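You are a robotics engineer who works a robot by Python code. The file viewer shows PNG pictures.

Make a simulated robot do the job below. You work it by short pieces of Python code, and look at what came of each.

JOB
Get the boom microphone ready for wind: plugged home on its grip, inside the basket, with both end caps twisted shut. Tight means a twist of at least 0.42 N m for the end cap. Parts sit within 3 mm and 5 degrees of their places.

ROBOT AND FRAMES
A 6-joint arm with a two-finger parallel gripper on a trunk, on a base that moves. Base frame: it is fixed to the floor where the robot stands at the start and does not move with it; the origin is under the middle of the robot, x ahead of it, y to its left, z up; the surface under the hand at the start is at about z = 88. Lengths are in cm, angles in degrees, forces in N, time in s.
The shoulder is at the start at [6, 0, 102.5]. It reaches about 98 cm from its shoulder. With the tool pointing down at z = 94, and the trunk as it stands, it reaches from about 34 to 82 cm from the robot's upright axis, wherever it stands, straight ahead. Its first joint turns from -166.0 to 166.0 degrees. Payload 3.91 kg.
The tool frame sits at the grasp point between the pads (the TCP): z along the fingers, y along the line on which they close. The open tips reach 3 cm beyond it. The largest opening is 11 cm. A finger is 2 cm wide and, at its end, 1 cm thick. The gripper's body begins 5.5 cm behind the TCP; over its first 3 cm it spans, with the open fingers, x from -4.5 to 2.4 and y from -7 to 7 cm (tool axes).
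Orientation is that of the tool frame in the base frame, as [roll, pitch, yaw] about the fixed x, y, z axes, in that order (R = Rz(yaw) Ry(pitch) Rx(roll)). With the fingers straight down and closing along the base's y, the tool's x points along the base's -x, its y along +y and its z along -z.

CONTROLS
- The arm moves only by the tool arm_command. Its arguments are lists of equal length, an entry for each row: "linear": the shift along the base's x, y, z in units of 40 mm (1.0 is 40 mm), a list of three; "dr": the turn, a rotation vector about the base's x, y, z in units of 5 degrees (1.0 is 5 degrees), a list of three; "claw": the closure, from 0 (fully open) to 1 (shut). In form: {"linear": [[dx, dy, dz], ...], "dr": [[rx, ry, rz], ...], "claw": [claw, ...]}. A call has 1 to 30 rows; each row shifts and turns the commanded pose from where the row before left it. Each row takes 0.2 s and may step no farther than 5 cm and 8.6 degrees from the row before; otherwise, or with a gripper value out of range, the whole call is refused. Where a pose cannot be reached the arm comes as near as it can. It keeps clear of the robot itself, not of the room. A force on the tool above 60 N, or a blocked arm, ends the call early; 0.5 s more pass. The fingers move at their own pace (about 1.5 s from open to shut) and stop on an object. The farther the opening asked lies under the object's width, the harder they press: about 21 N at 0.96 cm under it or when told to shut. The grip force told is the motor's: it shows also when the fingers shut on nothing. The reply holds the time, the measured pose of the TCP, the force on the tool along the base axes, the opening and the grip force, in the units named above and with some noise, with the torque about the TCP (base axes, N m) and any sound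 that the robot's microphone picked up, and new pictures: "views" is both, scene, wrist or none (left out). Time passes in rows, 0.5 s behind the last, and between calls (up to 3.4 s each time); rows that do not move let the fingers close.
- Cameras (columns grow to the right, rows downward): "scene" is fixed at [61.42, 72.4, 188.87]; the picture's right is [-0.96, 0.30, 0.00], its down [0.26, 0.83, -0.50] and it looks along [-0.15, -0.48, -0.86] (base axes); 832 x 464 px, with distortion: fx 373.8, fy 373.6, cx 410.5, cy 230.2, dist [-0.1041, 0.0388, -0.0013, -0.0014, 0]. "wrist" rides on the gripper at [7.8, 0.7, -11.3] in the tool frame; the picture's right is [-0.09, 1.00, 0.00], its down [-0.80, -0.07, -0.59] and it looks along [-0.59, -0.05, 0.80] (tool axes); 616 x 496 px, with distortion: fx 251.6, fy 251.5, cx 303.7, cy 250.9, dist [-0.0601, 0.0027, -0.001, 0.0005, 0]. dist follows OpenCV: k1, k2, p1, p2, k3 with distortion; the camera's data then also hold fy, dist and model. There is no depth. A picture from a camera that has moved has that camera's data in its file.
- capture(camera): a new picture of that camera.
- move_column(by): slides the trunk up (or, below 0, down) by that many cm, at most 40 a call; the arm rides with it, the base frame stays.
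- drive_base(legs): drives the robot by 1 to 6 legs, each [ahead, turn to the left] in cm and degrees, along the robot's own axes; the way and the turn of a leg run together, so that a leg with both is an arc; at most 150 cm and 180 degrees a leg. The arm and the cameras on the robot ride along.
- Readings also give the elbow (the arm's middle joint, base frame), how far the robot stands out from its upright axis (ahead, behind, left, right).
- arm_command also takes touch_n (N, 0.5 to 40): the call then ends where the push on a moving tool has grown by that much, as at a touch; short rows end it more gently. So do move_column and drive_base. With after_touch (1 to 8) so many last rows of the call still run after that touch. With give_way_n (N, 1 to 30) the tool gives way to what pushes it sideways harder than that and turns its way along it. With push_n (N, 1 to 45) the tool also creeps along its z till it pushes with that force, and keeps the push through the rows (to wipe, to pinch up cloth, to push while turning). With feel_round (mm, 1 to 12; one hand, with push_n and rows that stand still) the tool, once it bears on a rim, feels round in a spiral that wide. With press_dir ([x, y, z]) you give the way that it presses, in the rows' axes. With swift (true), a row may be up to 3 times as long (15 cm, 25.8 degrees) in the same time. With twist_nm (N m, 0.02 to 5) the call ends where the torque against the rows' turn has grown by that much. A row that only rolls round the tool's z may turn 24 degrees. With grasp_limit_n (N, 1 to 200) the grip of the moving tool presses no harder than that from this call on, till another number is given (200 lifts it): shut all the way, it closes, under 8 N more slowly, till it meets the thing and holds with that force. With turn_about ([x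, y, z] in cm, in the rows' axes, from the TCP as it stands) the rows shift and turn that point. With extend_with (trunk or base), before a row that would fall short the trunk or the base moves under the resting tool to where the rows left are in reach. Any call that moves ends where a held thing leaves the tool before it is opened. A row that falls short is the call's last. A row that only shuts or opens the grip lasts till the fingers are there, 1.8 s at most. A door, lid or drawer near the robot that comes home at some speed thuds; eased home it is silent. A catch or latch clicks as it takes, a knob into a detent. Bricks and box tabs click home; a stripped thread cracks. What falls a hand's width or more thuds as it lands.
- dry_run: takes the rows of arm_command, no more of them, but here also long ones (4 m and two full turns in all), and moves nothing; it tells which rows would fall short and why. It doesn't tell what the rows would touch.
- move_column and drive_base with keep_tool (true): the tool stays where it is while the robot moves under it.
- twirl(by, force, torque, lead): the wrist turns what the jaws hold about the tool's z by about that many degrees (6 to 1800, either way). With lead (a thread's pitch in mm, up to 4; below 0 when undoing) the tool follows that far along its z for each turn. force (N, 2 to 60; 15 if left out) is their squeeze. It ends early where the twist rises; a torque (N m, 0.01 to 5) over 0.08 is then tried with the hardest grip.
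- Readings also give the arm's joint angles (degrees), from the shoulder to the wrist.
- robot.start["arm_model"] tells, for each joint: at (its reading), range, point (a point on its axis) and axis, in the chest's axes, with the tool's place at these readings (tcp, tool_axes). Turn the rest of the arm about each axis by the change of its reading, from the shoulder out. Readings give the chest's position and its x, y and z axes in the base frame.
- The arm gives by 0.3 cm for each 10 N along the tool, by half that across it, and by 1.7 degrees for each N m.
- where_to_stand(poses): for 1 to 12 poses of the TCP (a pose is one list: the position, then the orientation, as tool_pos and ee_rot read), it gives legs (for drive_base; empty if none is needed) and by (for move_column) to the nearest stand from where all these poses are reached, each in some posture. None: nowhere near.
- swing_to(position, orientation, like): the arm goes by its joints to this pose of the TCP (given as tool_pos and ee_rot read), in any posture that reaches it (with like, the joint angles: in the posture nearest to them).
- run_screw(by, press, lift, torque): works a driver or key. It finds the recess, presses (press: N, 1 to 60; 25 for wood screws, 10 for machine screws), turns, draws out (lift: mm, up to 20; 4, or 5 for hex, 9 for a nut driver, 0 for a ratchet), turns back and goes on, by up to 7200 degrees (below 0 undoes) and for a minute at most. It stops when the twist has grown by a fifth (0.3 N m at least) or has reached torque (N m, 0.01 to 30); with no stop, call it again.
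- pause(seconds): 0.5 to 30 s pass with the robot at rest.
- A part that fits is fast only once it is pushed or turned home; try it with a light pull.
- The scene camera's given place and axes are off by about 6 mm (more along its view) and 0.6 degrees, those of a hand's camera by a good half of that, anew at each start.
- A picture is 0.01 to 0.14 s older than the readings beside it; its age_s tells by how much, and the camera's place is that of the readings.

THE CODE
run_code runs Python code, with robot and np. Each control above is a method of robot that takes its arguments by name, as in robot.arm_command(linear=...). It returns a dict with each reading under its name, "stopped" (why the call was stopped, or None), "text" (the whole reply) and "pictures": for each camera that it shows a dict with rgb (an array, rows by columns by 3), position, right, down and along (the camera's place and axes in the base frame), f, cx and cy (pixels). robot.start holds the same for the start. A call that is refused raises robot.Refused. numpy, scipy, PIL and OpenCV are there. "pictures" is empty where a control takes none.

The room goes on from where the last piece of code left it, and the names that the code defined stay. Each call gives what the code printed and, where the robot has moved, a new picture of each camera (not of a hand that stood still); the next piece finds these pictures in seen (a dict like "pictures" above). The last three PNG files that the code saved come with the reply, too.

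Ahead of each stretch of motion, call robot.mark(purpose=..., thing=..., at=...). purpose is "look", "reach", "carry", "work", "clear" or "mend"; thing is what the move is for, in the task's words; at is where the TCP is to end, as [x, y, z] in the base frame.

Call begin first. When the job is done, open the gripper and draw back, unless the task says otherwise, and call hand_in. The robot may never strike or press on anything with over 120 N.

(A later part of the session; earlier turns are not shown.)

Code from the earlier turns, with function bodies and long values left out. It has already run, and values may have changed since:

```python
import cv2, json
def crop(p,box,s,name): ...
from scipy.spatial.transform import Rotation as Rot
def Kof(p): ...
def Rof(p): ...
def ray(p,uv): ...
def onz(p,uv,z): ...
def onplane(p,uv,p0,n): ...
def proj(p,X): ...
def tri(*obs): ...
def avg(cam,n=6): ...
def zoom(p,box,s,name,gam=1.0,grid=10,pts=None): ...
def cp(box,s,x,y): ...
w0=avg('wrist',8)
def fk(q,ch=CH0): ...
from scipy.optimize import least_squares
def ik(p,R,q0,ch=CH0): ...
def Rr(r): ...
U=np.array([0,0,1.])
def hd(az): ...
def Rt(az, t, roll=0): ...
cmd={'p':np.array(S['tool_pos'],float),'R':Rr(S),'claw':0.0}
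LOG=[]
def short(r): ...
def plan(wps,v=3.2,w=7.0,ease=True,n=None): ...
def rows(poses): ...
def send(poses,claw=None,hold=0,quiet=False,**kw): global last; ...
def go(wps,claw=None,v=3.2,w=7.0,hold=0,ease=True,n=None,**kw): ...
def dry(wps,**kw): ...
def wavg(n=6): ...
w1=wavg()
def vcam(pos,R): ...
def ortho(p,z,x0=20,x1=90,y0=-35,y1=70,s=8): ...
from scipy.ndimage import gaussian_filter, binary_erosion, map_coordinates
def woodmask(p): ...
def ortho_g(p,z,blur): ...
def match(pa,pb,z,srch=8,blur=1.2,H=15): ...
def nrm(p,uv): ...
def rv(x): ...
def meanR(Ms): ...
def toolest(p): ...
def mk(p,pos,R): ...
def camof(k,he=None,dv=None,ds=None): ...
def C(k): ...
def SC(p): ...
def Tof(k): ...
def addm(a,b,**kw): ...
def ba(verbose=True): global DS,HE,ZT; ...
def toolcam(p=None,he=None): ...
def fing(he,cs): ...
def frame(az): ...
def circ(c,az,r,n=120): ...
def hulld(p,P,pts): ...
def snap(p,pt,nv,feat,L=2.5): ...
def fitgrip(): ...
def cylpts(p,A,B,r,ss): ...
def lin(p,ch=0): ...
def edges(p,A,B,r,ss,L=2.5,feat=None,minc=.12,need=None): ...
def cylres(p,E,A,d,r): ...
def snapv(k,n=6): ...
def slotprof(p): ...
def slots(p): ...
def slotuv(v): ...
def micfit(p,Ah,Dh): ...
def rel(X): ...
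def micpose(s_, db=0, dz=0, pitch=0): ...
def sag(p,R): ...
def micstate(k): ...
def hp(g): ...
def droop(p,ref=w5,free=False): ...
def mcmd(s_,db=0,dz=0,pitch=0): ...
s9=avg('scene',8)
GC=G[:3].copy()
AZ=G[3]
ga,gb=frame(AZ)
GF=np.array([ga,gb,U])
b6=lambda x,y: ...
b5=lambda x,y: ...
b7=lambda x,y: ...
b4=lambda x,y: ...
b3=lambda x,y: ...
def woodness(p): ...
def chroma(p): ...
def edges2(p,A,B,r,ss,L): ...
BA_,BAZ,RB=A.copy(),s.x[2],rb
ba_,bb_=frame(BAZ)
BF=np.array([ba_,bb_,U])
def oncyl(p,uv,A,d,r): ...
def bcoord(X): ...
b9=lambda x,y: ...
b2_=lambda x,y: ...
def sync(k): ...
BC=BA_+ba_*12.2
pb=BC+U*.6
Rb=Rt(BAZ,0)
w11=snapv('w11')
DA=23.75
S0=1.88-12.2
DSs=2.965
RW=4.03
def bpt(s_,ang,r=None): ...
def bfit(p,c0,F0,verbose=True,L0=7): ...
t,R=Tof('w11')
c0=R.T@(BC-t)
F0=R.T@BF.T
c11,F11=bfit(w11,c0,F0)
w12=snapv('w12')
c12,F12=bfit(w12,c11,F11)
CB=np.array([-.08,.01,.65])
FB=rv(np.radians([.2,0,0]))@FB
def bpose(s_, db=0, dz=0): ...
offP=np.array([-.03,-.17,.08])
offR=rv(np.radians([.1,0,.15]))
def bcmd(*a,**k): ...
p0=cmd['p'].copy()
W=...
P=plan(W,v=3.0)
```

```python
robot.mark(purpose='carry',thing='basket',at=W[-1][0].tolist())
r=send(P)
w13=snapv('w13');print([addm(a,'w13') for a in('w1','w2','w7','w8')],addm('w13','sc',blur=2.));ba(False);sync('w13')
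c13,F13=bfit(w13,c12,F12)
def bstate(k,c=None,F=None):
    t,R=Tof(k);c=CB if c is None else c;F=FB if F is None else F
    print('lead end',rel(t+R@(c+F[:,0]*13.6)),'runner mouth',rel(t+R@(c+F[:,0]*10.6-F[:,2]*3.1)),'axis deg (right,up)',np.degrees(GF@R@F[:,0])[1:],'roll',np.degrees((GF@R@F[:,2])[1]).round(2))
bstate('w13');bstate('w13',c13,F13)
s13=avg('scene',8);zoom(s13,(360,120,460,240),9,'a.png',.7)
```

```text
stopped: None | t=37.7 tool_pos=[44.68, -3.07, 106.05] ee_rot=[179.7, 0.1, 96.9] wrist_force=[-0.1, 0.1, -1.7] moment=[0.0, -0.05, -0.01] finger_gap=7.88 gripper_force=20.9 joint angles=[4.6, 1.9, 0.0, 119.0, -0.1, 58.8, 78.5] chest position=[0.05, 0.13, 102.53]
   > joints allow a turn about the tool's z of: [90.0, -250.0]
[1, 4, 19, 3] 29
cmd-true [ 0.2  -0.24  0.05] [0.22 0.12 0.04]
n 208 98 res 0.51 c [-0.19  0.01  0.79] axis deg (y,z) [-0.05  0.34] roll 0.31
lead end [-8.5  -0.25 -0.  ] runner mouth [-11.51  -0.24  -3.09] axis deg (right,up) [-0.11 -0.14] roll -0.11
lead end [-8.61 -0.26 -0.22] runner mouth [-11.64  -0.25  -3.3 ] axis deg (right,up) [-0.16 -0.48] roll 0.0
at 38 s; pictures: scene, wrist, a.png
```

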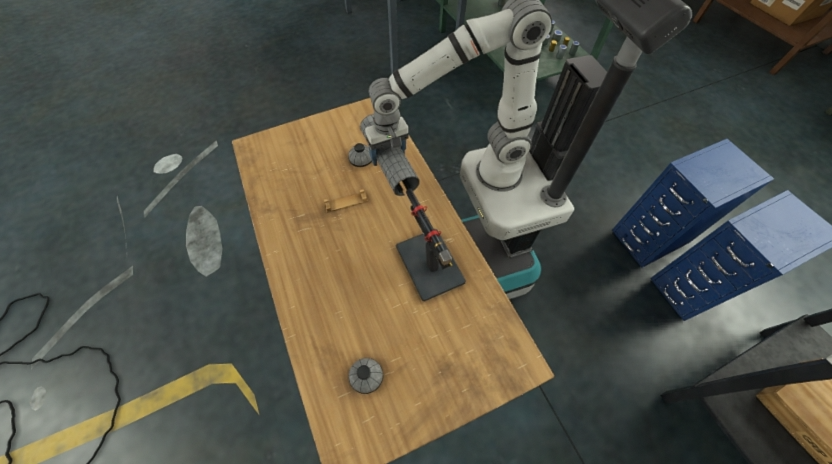

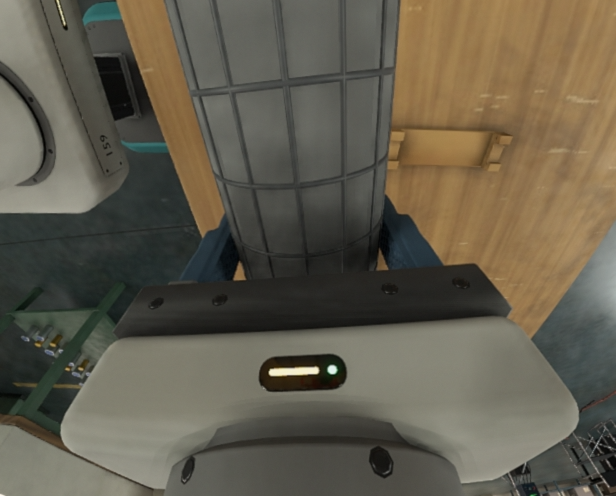

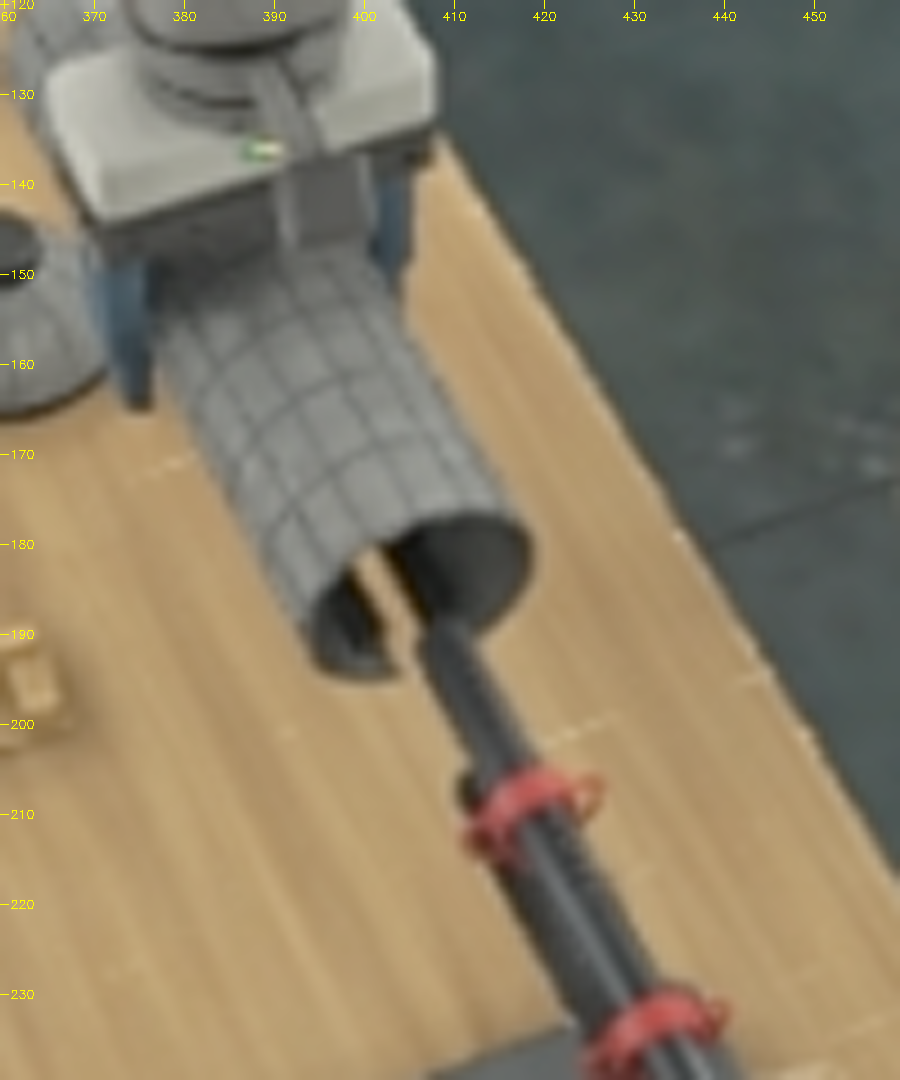

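```python
offP=np.array([.16,-.22,.10]);offR=rv(np.radians([.27,.05,.02]))
robot.mark(purpose='work',thing='basket onto the rail',at=bcmd(20)[0].tolist())
P=[bcmd(s_) for s_ in list(np.arange(-8.1,-1.5,.5))+list(np.arange(-1.3,.6,.3))+list(np.arange(1,5.1,.5))]
print(len(P));r=send(P[:30],touch_n=4.5)
w14=snapv('w14');sync('w14');c14,F14=bfit(w14,c13,F13);bstate('w14');print(GF@np.array(r['wrist_force']),GF@np.array(r['moment']))
s14=avg('scene',8);zoom(s14,(380,150,470,280),8,'a.png',.7)
```

```text
30
stopped: stopped in row 30: the force on the tool changed by as much as was asked; the commanded pose now lies on the row's line, as far along as the tool got | t=44.4 tool_pos=[43.41, 10.07, 106.09] ee_rot=[179.6, 0.0, 96.7] wrist_force=[-1.0, 0.5, -2.4] moment=[-0.08, 0.01, 0.04] finger_gap=7.88 gripper_force=20.7 joint angles=[-15.1, 1.6, 0.0, 119.3, 0.0, 58.7, 98.4] chest position=[0.05, 0.13, 102.54]
   > joints allow a turn about the tool's z of: [70.0, -270.0]
   > stopped in row 30: the force on the tool changed by as much as was asked; the commanded pose now lies on the row's line, as far along as the tool got
cmd-true [ 0.   -0.1  -0.06] [-0.01 -0.06 -0.02]
n 208 100 res 0.49 c [-0.18 -0.    0.79] axis deg (y,z) [-0.01  0.97] roll 0.77
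lead end [4.7  0.   0.08] runner mouth [ 1.7   0.   -3.02] axis deg (right,up) [0.14 0.02] roll -0.15
[ 0.62 -0.93 -2.4 ] [ 0.02 -0.08  0.04]
at 44 s; pictures: scene, wrist, a.png
```

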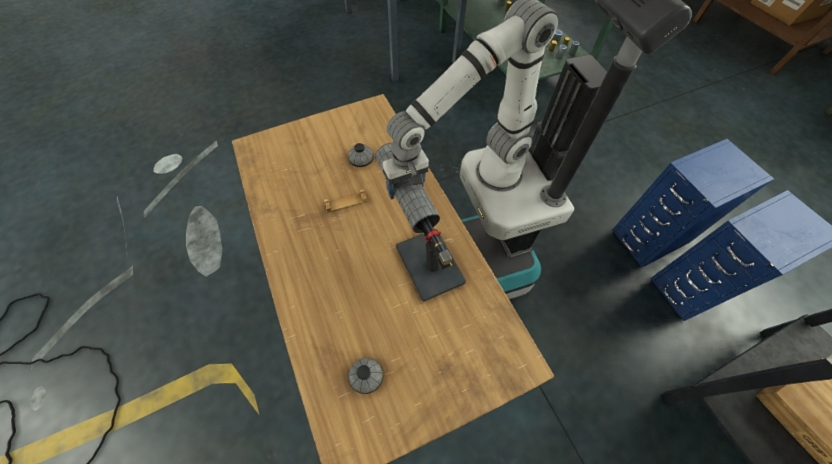

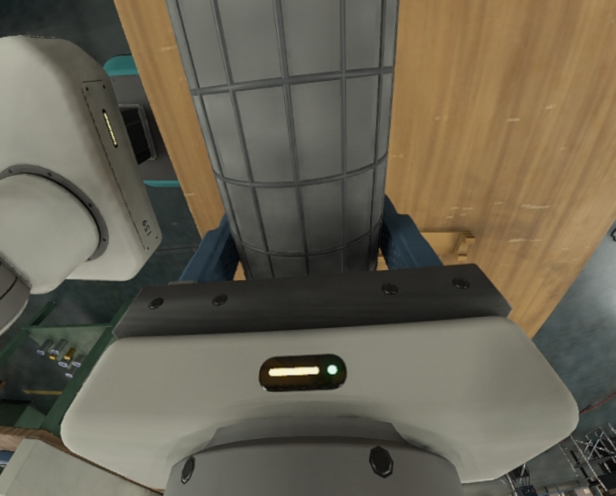

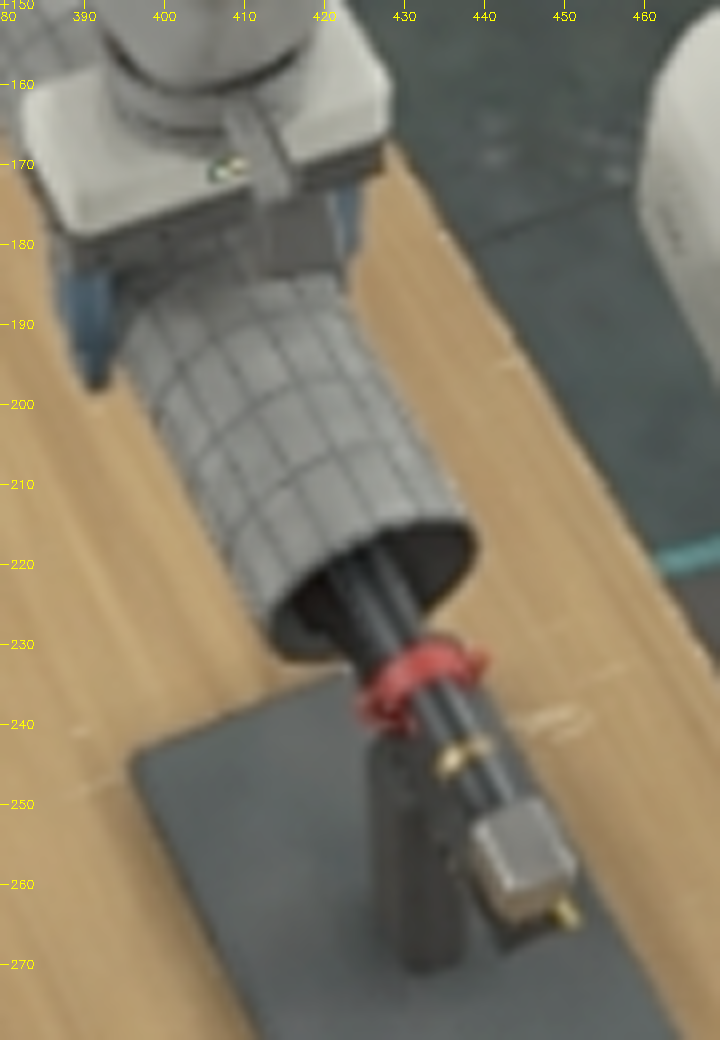

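```python
offP=np.array([.03,-.10,-.03]);offR=rv(np.radians([.0,-.04,.08]))
P=[bcmd(4.8,dz=-.03),bcmd(5.0,dz=-.11)]+[bcmd(s_,dz=-.12) for s_ in np.arange(5.4,18.6,.5)]
print(len(P));r=send(P[:30],touch_n=6)
w15=snapv('w15');sync('w15');c15,F15=bfit(w15,c14,F14);bstate('w15');print(GF@np.array(r['wrist_force']),GF@np.array(r['moment']))
s15=avg('scene',8);zoom(s15,(390,160,480,290),8,'a.png',.7)
```

```text
29
stopped: stopped in row 12: the force on the tool changed by as much as was asked; the commanded pose now lies on the row's line, as far along as the tool got | t=47.3 tool_pos=[42.89, 14.3, 105.93] ee_rot=[179.8, -0.2, 96.9] wrist_force=[-0.7, -0.7, -0.8] moment=[0.03, 0.05, 0.03] finger_gap=7.88 gripper_force=21.1 joint angles=[-21.0, 2.9, 0.0, 118.0, 0.2, 58.9, 103.9] chest position=[0.04, 0.15, 102.53]
   > joints allow a turn about the tool's z of: [60.0, -270.0]
   > stopped in row 12: the force on the tool changed by as much as was asked; the commanded pose now lies on the row's line, as far along as the tool got
cmd-true [-0.06 -0.09 -0.08] [ 0.03 -0.03 -0.07]
n 208 98 res 0.42 c [-0.18 -0.01  0.79] axis deg (y,z) [0.08 0.54] roll 0.79
lead end [ 8.95 -0.01 -0.03] runner mouth [ 5.96 -0.01 -3.14] axis deg (right,up) [-0.11  0.18] roll 0.03
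[-0.61 -0.78 -0.8 ] [0.05 0.04 0.03]
at 47 s; pictures: scene, wrist, a.png
```

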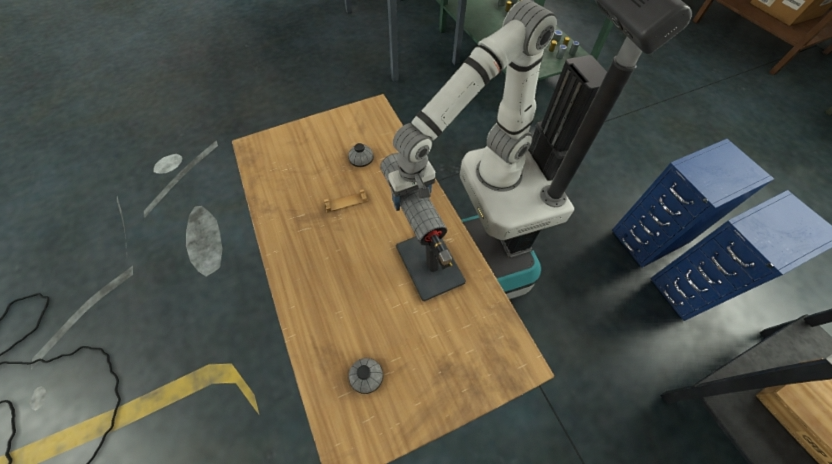

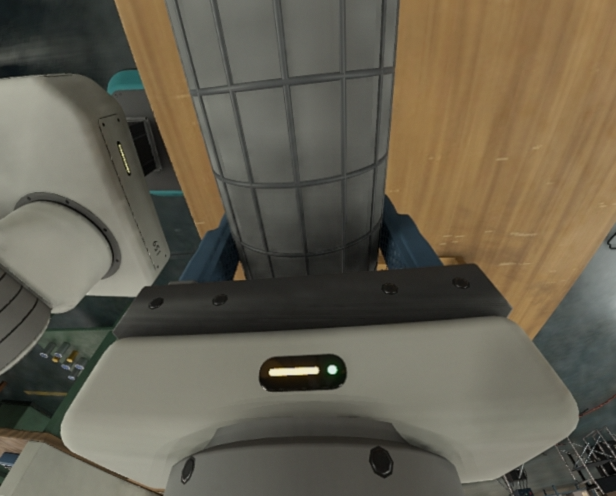

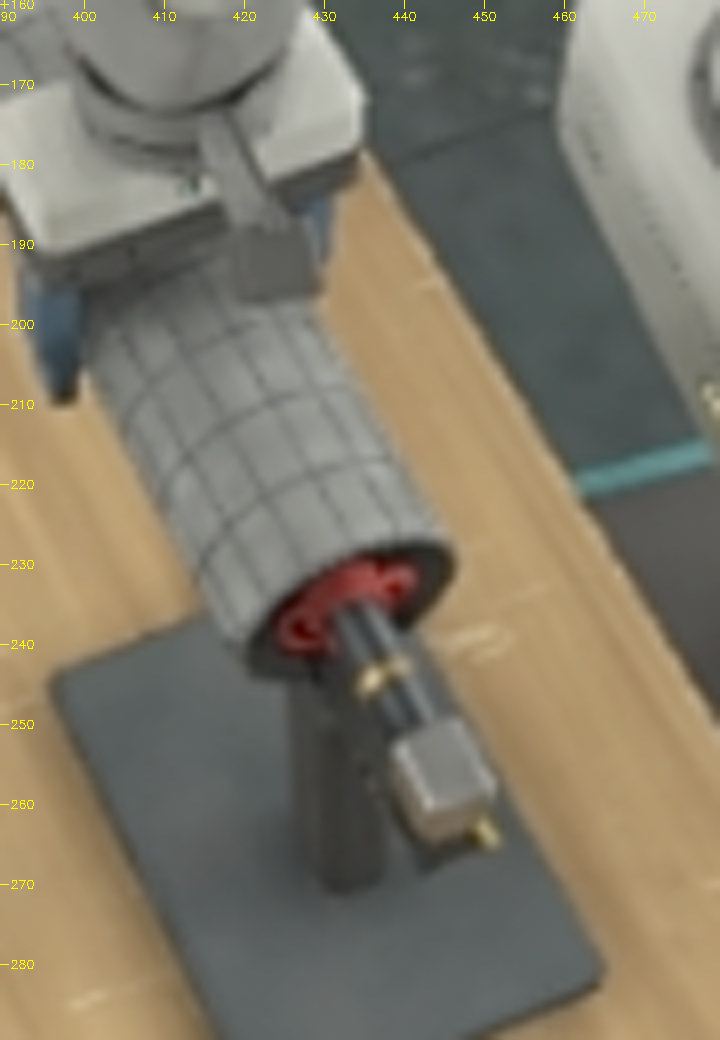

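```python
def shift(a,b,box):
    A=np.log(a['rgb'][box[1]:box[3],box[0]:box[2]].astype(np.float32).mean(2)+5);B=np.log(b['rgb'][box[1]:box[3],box[0]:box[2]].astype(np.float32).mean(2)+5)
    M=np.eye(2,3,dtype=np.float32);cc,M=cv2.findTransformECC(A,B,M,cv2.MOTION_TRANSLATION,(3,100,1e-6),None,1);return M[:,2],round(cc,3)
def standcheck(s_):
    for n,b in[('corner a',(415,288,433,306)),('corner b',(455,272,472,290)),('socket',(437,250,455,270)),('corner c',(390,238,405,254))]: print(n,shift(s9,s_,b))
standcheck(s14);standcheck(s15)
zoom(w0,(240,180,300,235),16,'a.png',.4);zoom(w1,(335,112,395,165),16,'b.png',.4)
```

```text
Traceback (most recent call last):
  File "code36", line 7, in <module>
    standcheck(s14);standcheck(s15)
    ~~~~~~~~~~^^^^^
  File "code36", line 6, in standcheck
    for n,b in[('corner a',(415,288,433,306)),('corner b',(455,272,472,290)),('socket',(437,250,455,270)),('corner c',(390,238,405,254))]: print(n,shift(s9,s_,b))
                                                                                                                                                   ~~~~~^^^^^^^^^
  File "code36", line 4, in shift
    M=np.eye(2,3,dtype=np.float32);cc,M=cv2.findTransformECC(A,B,M,cv2.MOTION_TRANSLATION,(3,100,1e-6),None,1);return M[:,2],round(cc,3)
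                                        ~~~~~~~~~~~~~~~~~~~~^^^^^^^^^^^^^^^^^^^^^^^^^^^^^^^^^^^^^^^^^^^^^^^^^^
cv2.error: OpenCV(4.12.0) /io/opencv/modules/video/src/ecc.cpp:574: error: (-7:Iterations do not converge) NaN encountered. in function 'findTransformECC'
at 47 s; pictures: none, as the robot has not moved
```

```python
def shift(a,b,box):
    A=np.log(a['rgb'].astype(float).mean(2)+5);B=np.log(b['rgb'].astype(float).mean(2)+5);v,u=np.mgrid[box[1]:box[3],box[0]:box[2]]
    s=least_squares(lambda x:(map_coordinates(B,[v+x[1],u+x[0]],order=3)*x[2]+x[3]-A[v,u]).ravel(),[.01,.01,1,0],diff_step=None);return s.x[:2],round(float(np.std(s.fun)),3)
standcheck(s14);standcheck(s15)
zoom(w0,(240,180,300,235),16,'a.png',.4);zoom(w1,(335,112,395,165),16,'b.png',.4)
```

```text
corner a (array([ 0.33, -0.05]), 0.053)
corner b (array([-0.02,  0.06]), 0.023)
socket (array([-0.05,  0.03]), 0.041)
corner c (array([ 0.53, -0.43]), 0.078)
corner a (array([ 0.35, -0.11]), 0.053)
corner b (array([ 0.03, -0.03]), 0.011)
socket (array([-0.03,  0.04]), 0.041)
corner c (array([ 0.46, -0.41]), 0.073)
at 47 s; pictures: a.png, b.png
```

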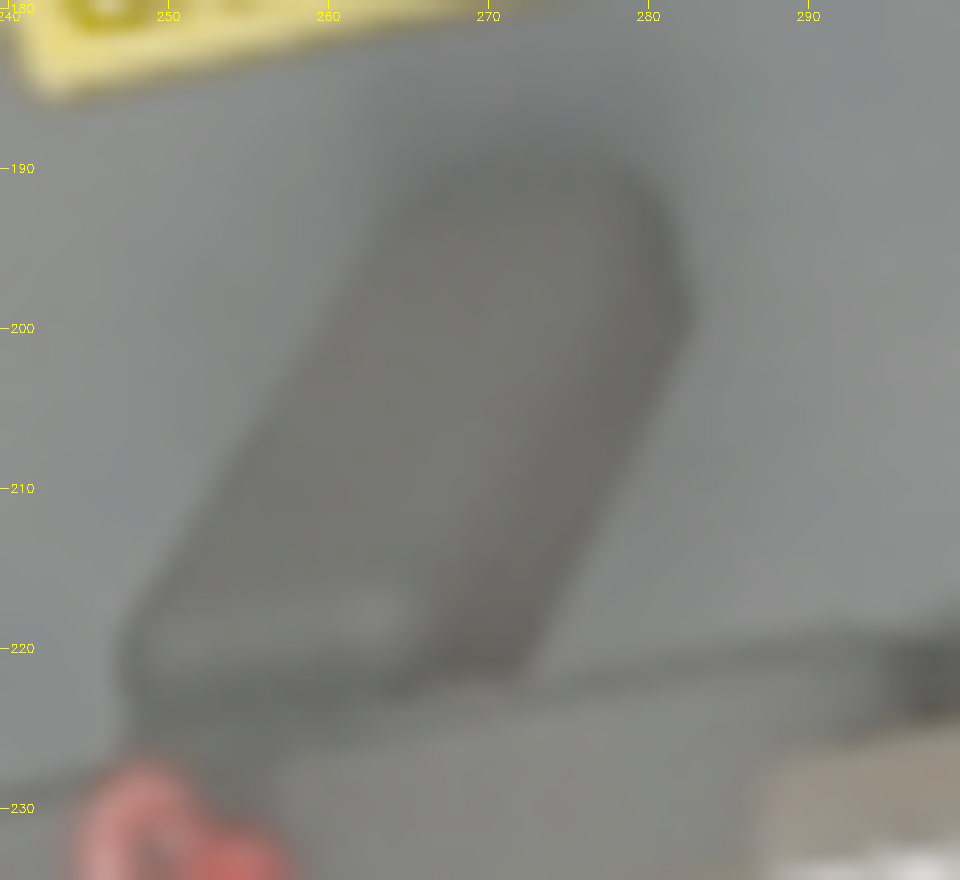

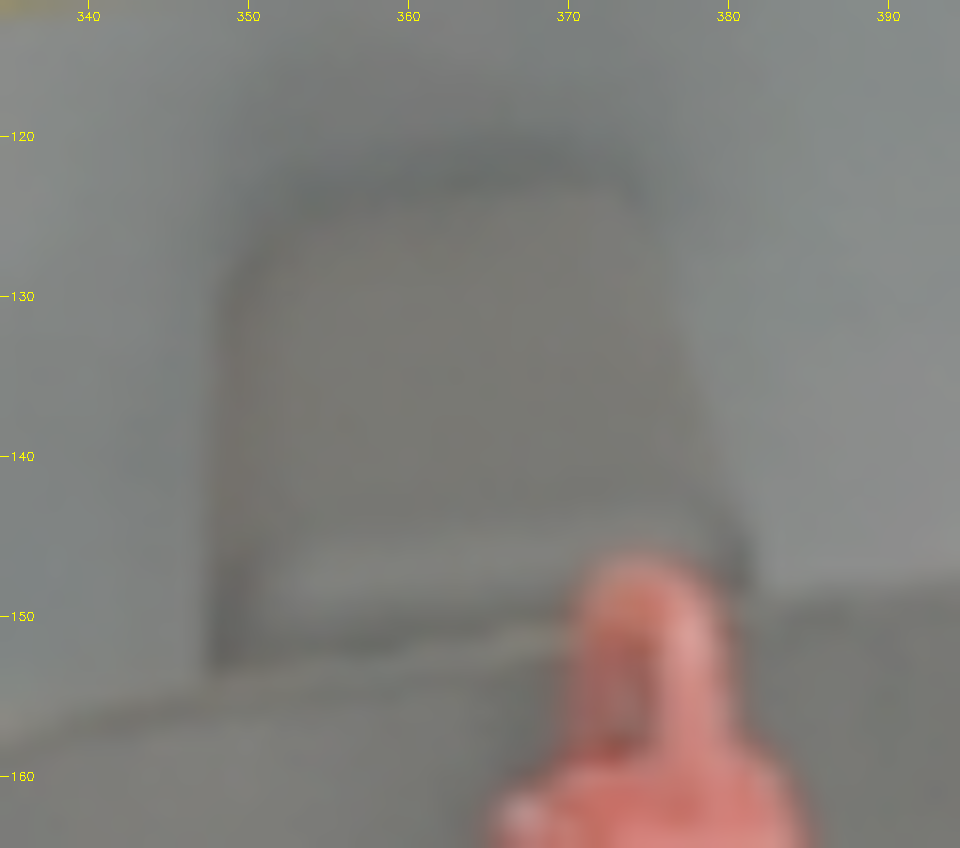

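```python
offP=np.array([-.03,-.10,-.06]);offR=rv(np.radians([.0,-.04,.0]))
P=[bcmd(s_,dz=-.04) for s_ in list(np.arange(9.05,10.1,.15))+[10.3,10.6,11,11.4]]
r=send(P,touch_n=7,hold=0)
w16=snapv('w16');sync('w16');c16,F16=bfit(w16,c15,F15);bstate('w16');print(GF@np.array(r['wrist_force']),GF@np.array(r['moment']))
```

```text
stopped: None | t=50.0 tool_pos=[42.73, 16.63, 106.02] ee_rot=[179.9, -0.2, 96.8] wrist_force=[-1.7, -1.3, 0.3] moment=[0.09, 0.04, -0.03] finger_gap=7.88 gripper_force=20.3 joint angles=[-24.3, 3.9, 0.0, 116.9, 0.1, 59.1, 107.3] chest position=[0.03, 0.11, 102.54]
   > joints allow a turn about the tool's z of: [60.0, -280.0]
cmd-true [-0.15  0.03 -0.07] [-0.12 -0.17 -0.04]
n 208 99 res 0.47 c [-0.19 -0.    0.79] axis deg (y,z) [0.02 0.51] roll 0.77
lead end [11.26  0.09  0.01] runner mouth [ 8.27  0.09 -3.1 ] axis deg (right,up) [-0.04  0.14] roll 0.11
[-1.09 -1.84  0.3 ] [ 0.03  0.09 -0.03]
at 50 s; pictures: scene, wrist
```

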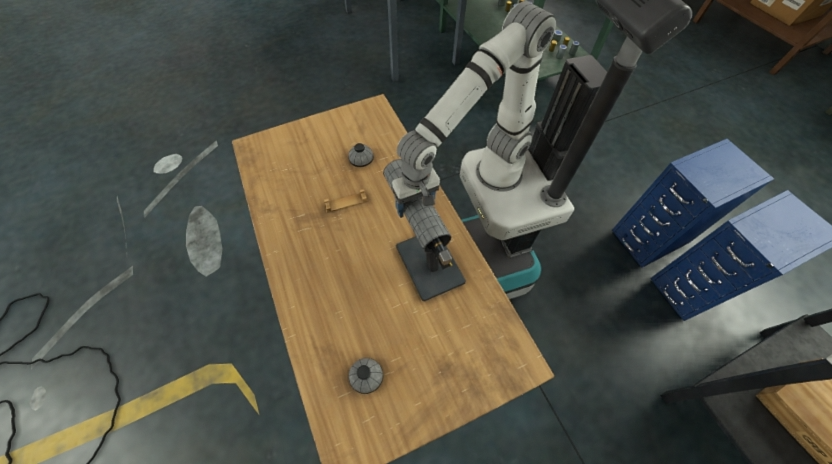

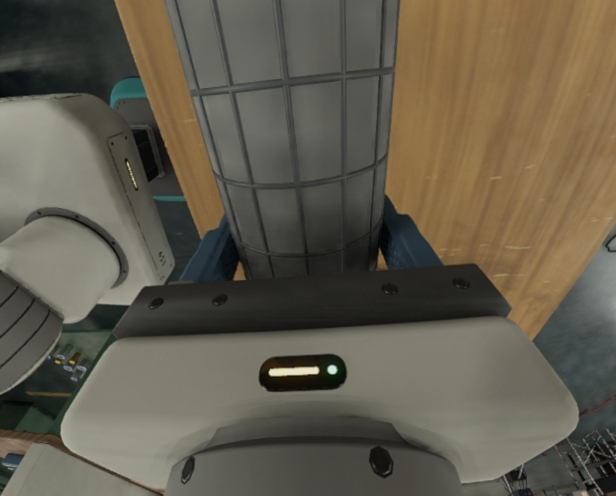

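```python
P=[bcmd(s_,dz=-.015,db=-.05) for s_ in list(np.arange(11.8,19.1,.45))+list(np.arange(19.25,20.75,.13))]
print(len(P));r=send(P[:30],touch_n=9,hold=0)
w17=snapv('w17');sync('w17');c17,F17=bfit(w17,c16,F16);bstate('w17');print(GF@np.array(r['wrist_force']),GF@np.array(r['moment']))
s17=avg('scene',8);standcheck(s17);zoom(s17,(390,170,480,300),8,'a.png',.6)
```

```text
29
stopped: stopped in row 19: the force on the tool changed by as much as was asked; the commanded pose now lies on the row's line, as far along as the tool got | t=54.2 tool_pos=[41.71, 23.8, 105.96] ee_rot=[179.9, -0.1, 96.8] wrist_force=[-1.5, -1.1, -1.1] moment=[0.12, 0.08, 0.05] finger_gap=7.88 gripper_force=21.0 joint angles=[-33.7, 7.6, 0.0, 112.2, 0.1, 60.0, 116.8] chest position=[0.03, 0.12, 102.54]
   > joints allow a turn about the tool's z of: [50.0, -290.0]
   > stopped in row 19: the force on the tool changed by as much as was asked; the commanded pose now lies on the row's line, as far along as the tool got
cmd-true [-0.09 -0.16 -0.04] [-0.03 -0.02 -0.05]
n 208 99 res 0.45 c [-0.19 -0.01  0.79] axis deg (y,z) [0.07 0.46] roll 0.82
lead end [18.58  0.01 -0.05] runner mouth [15.59  0.01 -3.16] axis deg (right,up) [0.   0.14] roll 0.12
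[-0.91 -1.62 -1.1 ] [0.07 0.13 0.05]
corner a (array([0.65, 0.59]), 0.06)
corner b (array([0.3 , 0.69]), 0.029)
socket (array([ 9.19, -0.89]), 0.324)
corner c (array([ 0.75, -0.05]), 0.08)
at 54 s; pictures: scene, wrist, a.png
```

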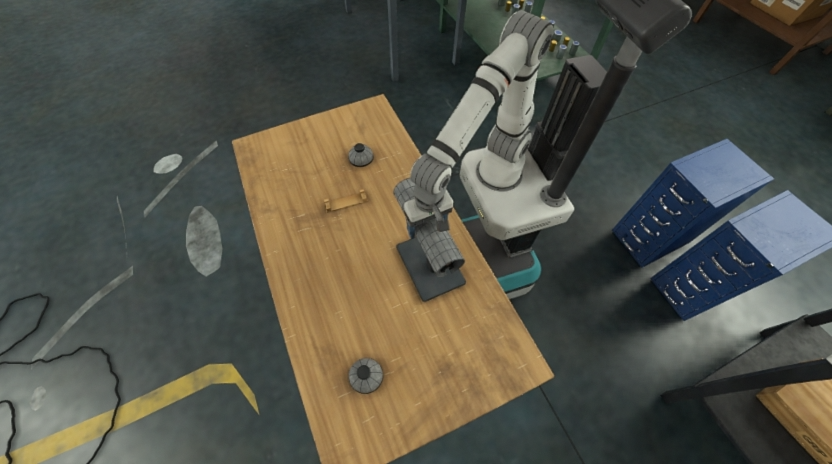

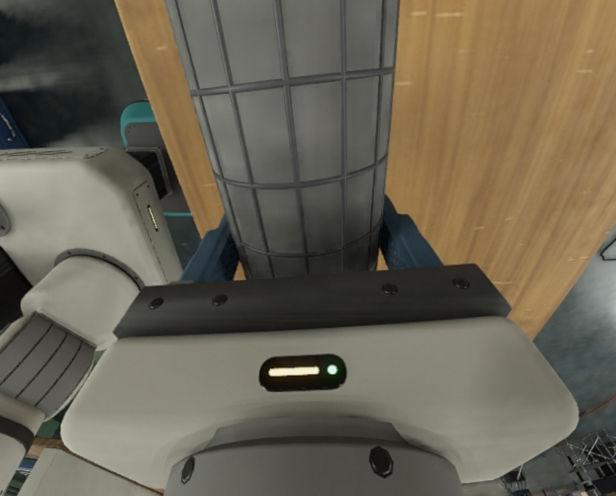

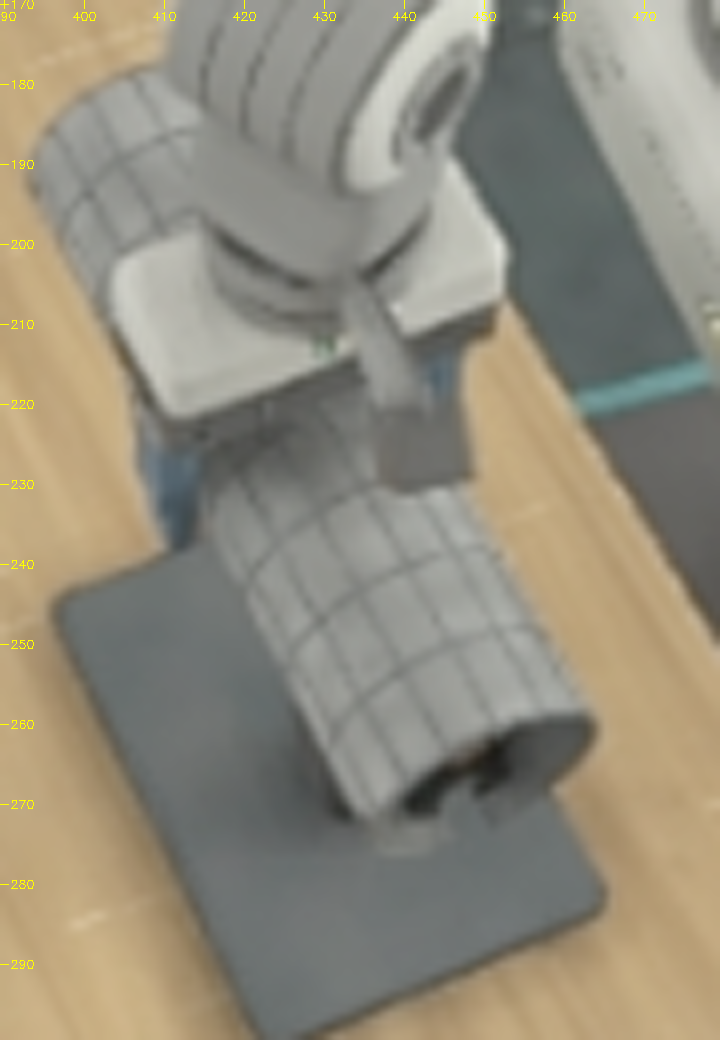

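```python
for n,o in {'handle front top':[('w0',(246.8,220.5)),('w1',(347.7,148))],'handle rear top':[('w0',(265.5,218)),('w1',(379,144.5))],'socket post':[('w1',(431.6,153.2)),('w2',(588.7,150.2))],
            'socket top rear':[('w1',(477.5,153.5)),('w0',(305.5,232.5))],'socket top front':[('w1',(448.5,157.2)),('w0',(289,235))]}.items():
    X,e=tri(*[(C(k),uv) for k,uv in o]);print(n,rel(X),e)
print('neck front',rel(onplane(C('w0'),(247.8,226),GC-gb*.5,gb)),'neck rear',rel(onplane(C('w0'),(263,223.5),GC-gb*.5,gb)))
s17=avg('scene',20);g=lambda s_,b,z:GC+ga*s_+gb*b+U*z
zoom(s17,(425,248,475,285),22,'a.png',.5,pts=proj(SC(s17),[g(17.05,q,-2.88) for q in(-1.2,-.6,0,.6,1.2)]+[g(15.59,q,-2.5) for q in(-1.8,-1.2,1.2,1.8)]+list(circ(g(18.58,0,0),AZ,4,40))+[g(17.1,q,-1.1) for q in(-1.1,1.1)]))
zoom(s13,(385,168,425,200),25,'b.png',.45,pts=proj(SC(s13),[g(-11.5,q-.25,-2.5) for q in(-1.8,-1.2,-.6,.6,1.2,1.8)]+list(circ(g(-8.5,-.25,0),AZ,4,40))))
```

```text
handle front top [ 6.87 -0.98 -6.02] [0.08 0.08]
handle rear top [10.11 -0.96 -5.62] [0.06 0.06]
socket post [14.39 -0.35 -2.52] [0.01 0.01]
socket top rear [16.65 -1.03  1.1 ] [0. 0.]
socket top front [14.34 -0.97  0.87] [0.01 0.01]
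neck front [ 7.14 -0.5  -4.86] neck rear [ 9.71 -0.5  -4.7 ]
at 54 s; pictures: a.png, b.png
```

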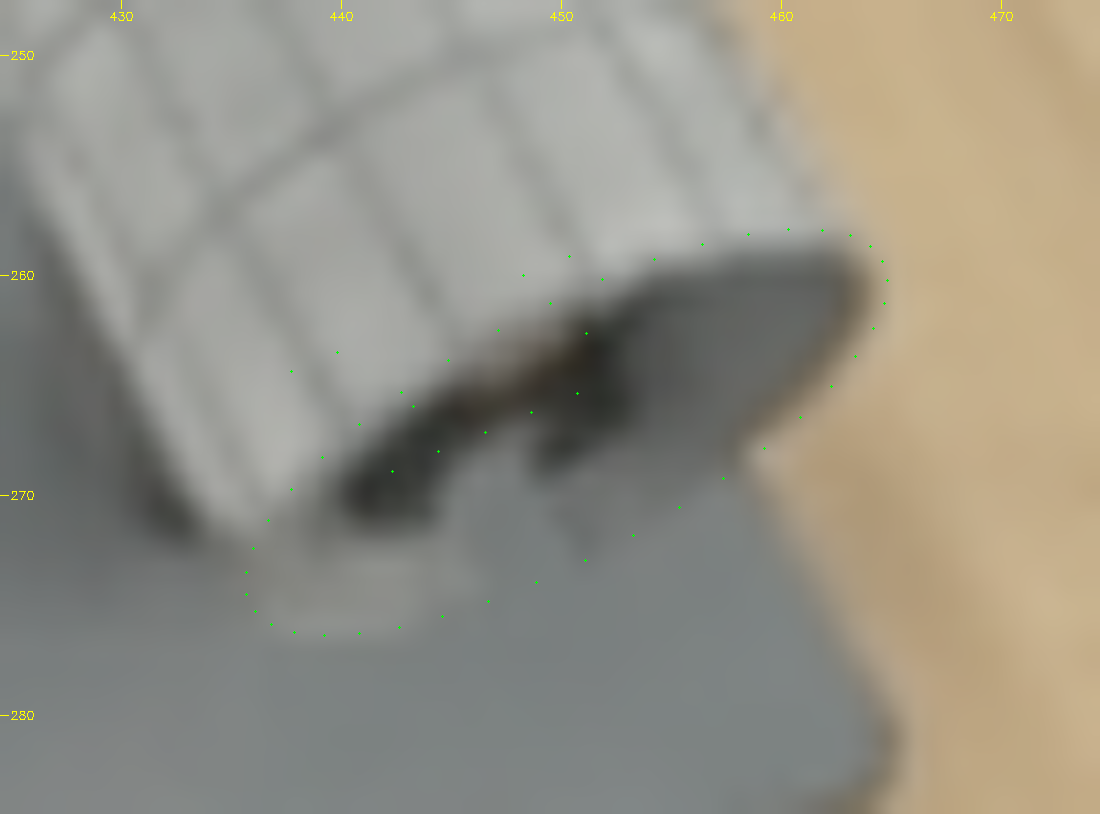

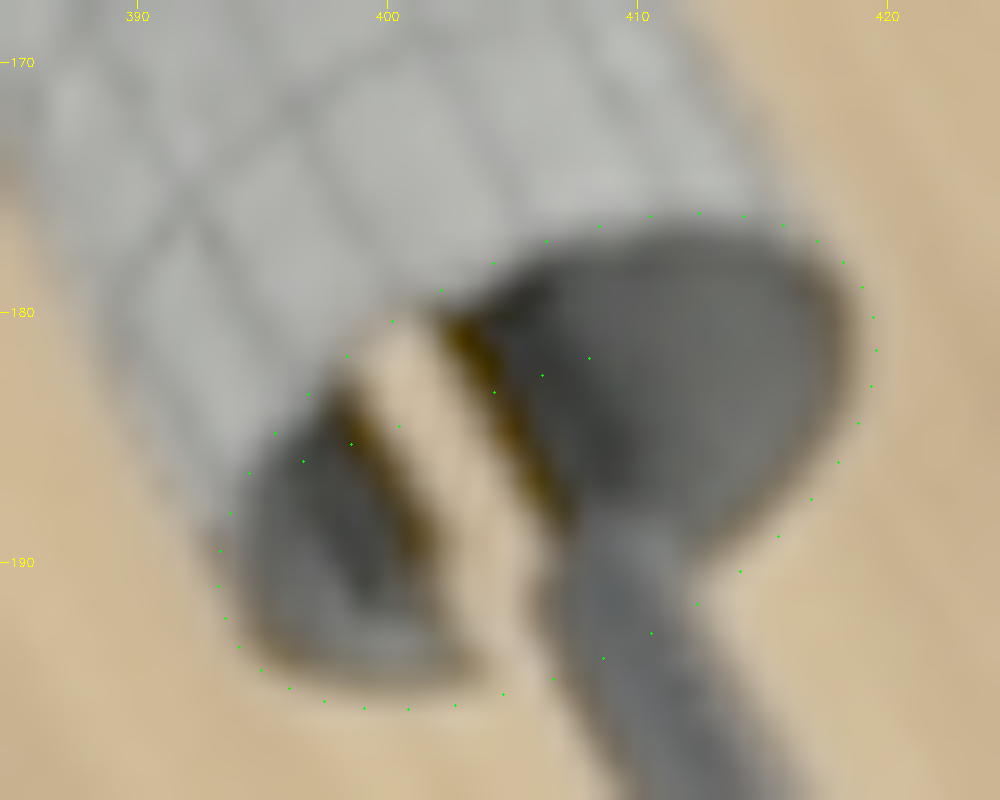

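```python
robot.mark(purpose='work',thing='basket pressed home',at=bcmd(18.9)[0].tolist())
def mforce(r):
    for l in r['text'].split('\n'):
        if l.startswith('mean force'): return np.array(json.loads(l.split(':')[1]))
    return np.array(r['wrist_force'])
def heard(r): return [l for l in r['text'].split('\n') if l.startswith('heard')]
p0,R0=cmd['p'].copy(),cmd['R'].copy()
for i in range(1,7):
    r=send([(p0+ga*(.08+.12*i)-gb*.04,R0)],hold=2,quiet=True);F=GF@mforce(r)
    a_,B_=fk(r['joint angles'],np.array(r['chest position']))
    print(i,r['stopped'],'F',F,'M',GF@np.array(r['moment']),'lead',(rel(r['tool_pos'])[0]+rel(a_)[0])/2+13.52,heard(r))
    if heard(r) or F[0]<-7.5: break
s18=avg('scene',8);print(shift(s17,s18,(455,272,472,290)),shift(s17,s18,(415,288,433,306)),shift(s17,s18,(432,255,466,272)))
```

```text
1 None F [-1.6  -0.09  0.21] M [0.   0.07 0.  ] lead 18.718176289249392 []
2 None F [-7.07  0.15  0.72] M [-0.06  0.1   0.02] lead 18.63991158447487 []
3 None F [-9.22 -0.67  0.75] M [-0.02  0.11  0.02] lead 18.638610442018148 []
(array([-0.06,  0.  ]), 0.012) (array([ 0.06, -0.03]), 0.015) (array([0.11, 0.23]), 0.08)
at 56 s; pictures: scene, wrist
```

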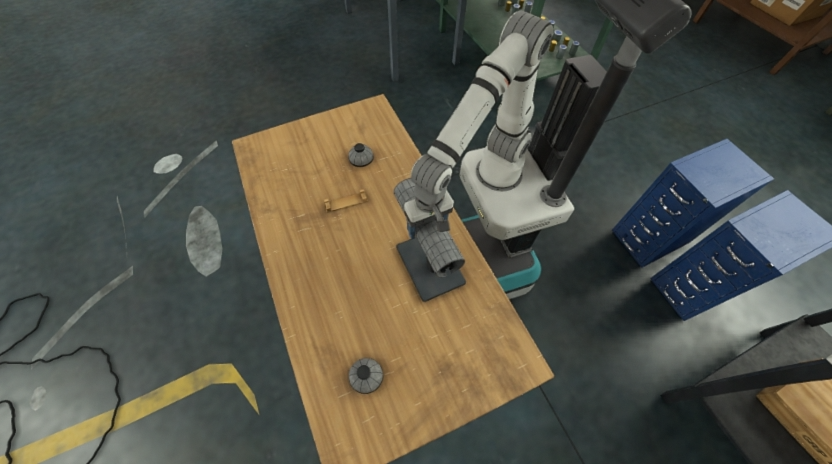

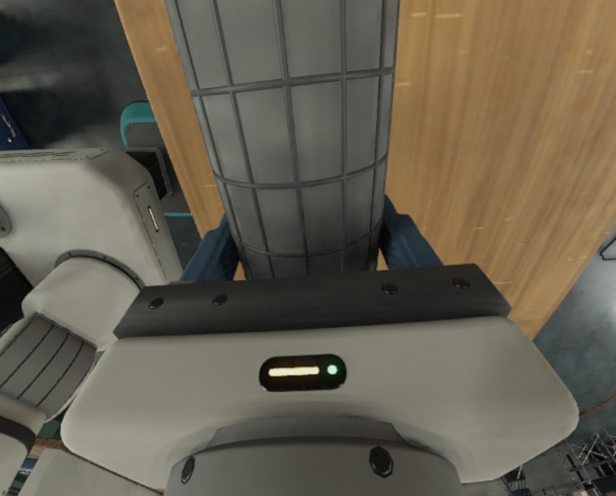

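```python
robot.mark(purpose='work',thing='basket, light pull to try it',at=(p0-ga*.1).tolist())
for i,d_ in enumerate((-.05,-.2)):
    r=send([(p0+ga*d_-gb*.04,R0)],hold=2,quiet=True);F=GF@mforce(r)
    a_,B_=fk(r['joint angles'],np.array(r['chest position']))
    print(i,r['stopped'],'F',F,'M',GF@np.array(r['moment']),'lead',(rel(r['tool_pos'])[0]+rel(a_)[0])/2+13.52,heard(r))
    if F[0]>2.5: break
s19=avg('scene',8);print(shift(s18,s19,(455,272,472,290)),shift(s18,s19,(432,255,466,272)))
```

```text
0 None F [ 0.35 -0.47 -0.29] M [-0.01  0.15  0.1 ] lead 18.54872206080327 []
1 None F [ 0.08 -1.67 -1.56] M [0.04 0.08 0.01] lead 18.36549045825614 []
(array([-0.01,  0.17]), 0.02) (array([-0.33, -0.62]), 0.154)
at 58 s; pictures: scene, wrist
```

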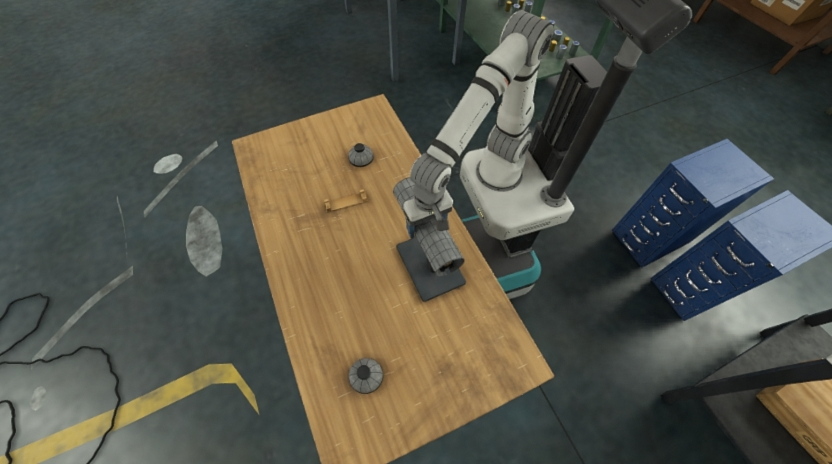

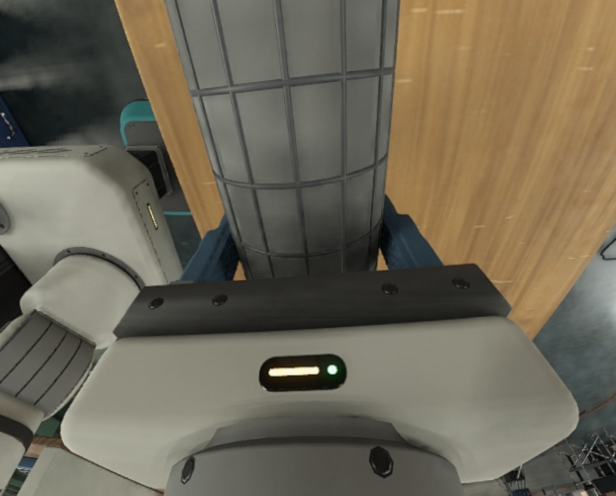

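```python
robot.mark(purpose='work',thing='basket pressed home',at=(p0+ga*.2).tolist())
for i,d_ in enumerate((.45,.55,.65,.75,.85,.95)):
    pre=[(p0+ga*q-gb*.05,R0) for q in(.05,.25)] if i==0 else []
    r=send(pre+[(p0+ga*d_-gb*.05,R0)],hold=2,quiet=True);F=GF@mforce(r)
    a_,B_=fk(r['joint angles'],np.array(r['chest position']));s20=avg('scene',4);sh=shift(s18,s20,(455,272,472,290))[0]
    print(i,r['stopped'],'F',F,'M',GF@np.array(r['moment']),'lead',(rel(r['tool_pos'])[0]+rel(a_)[0])/2+13.52,heard(r),sh,shift(s18,s20,(390,238,405,254))[0],shift(s18,s20,(432,255,466,272))[0])
    if heard(r) or np.linalg.norm(sh)>.35 or F[0]<-22: break
```

```text
0 None F [-6.61 -0.2  -0.03] M [-0.02 -0.01  0.01] lead 18.703298184403984 [] [0.08 0.04] [ 0.01 -0.04] [0.04 0.06]
1 None F [-9.03 -1.84  0.1 ] M [0.02 0.01 0.02] lead 18.70138015967153 [] [0.01 0.02] [-0.01  0.02] [0.01 0.08]
2 None F [-10.84  -0.58  -2.39] M [-0.02 -0.12  0.06] lead 18.78929361000695 [] [0.28 0.2 ] [0.07 0.25] [0.16 0.28]
3 None F [-11.07  -2.2   -2.45] M [ 0.03 -0.06  0.07] lead 18.816579648985183 [] [0.3  0.19] [0.13 0.43] [0.17 0.43]
at 61 s; pictures: scene, wrist
```

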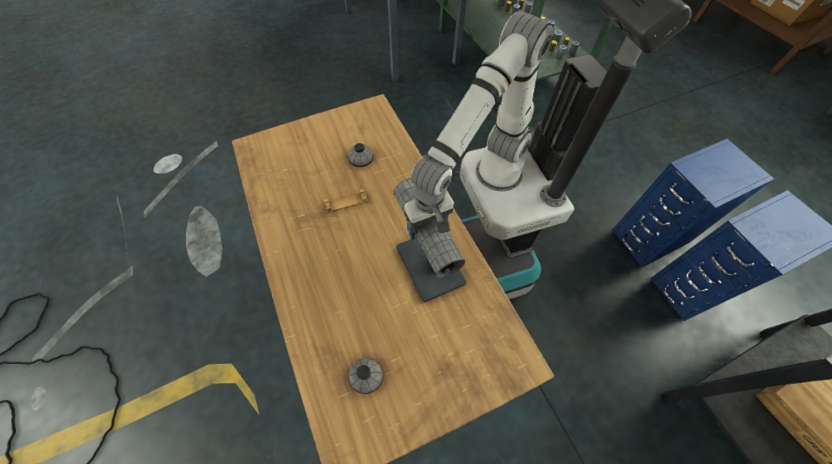

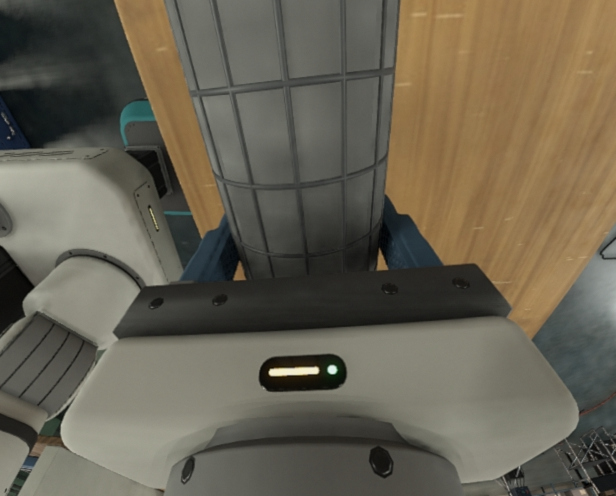

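```python
print([ (i,heard(r)) for i,r in enumerate(LOG) if heard(r)])
s21=avg('scene',8)
for i,(d_,z_) in enumerate(((.75,-.55),(.88,-.6),(1.0,-.65),(1.12,-.7))):
    pre=[(p0+ga*.7-gb*.08+U*-.25,R0)] if i==0 else []
    r=send(pre+[(p0+ga*d_-gb*.08+U*z_,R0)],hold=2,quiet=True);F=GF@mforce(r)
    a_,B_=fk(r['joint angles'],np.array(r['chest position']));s20=avg('scene',4);sh=shift(s21,s20,(455,272,472,290))[0]
    print(i,r['stopped'],'F',F,'M',GF@np.array(r['moment']),'lead',(rel(r['tool_pos'])+rel(a_))/2+[13.52,0,0],heard(r),sh,shift(s21,s20,(390,238,405,254))[0],shift(s21,s20,(432,255,466,272))[0])
    if heard(r) or np.linalg.norm(sh)>.35 or F[0]<-19: break
```

```text
[(8, ['heard: snap'])]
0 None F [-13.37  -0.5   10.42] M [ 0.06 -0.01  0.  ] lead [18.81  0.04  0.48] [] [-0.04  0.08] [-0.01  0.01] [ 0.02 -0.08]
1 None F [-15.54  -1.3   11.15] M [ 0.11 -0.03  0.  ] lead [18.8   0.04  0.48] [] [0.   0.07] [-0.01  0.03] [ 0.02 -0.04]
2 None F [-16.42   0.21  13.67] M [ 0.05 -0.16  0.01] lead [18.92  0.04  0.56] [] [0.14 0.34] [0.04 0.19] [0.3  0.34]
at 63 s; pictures: scene, wrist
```

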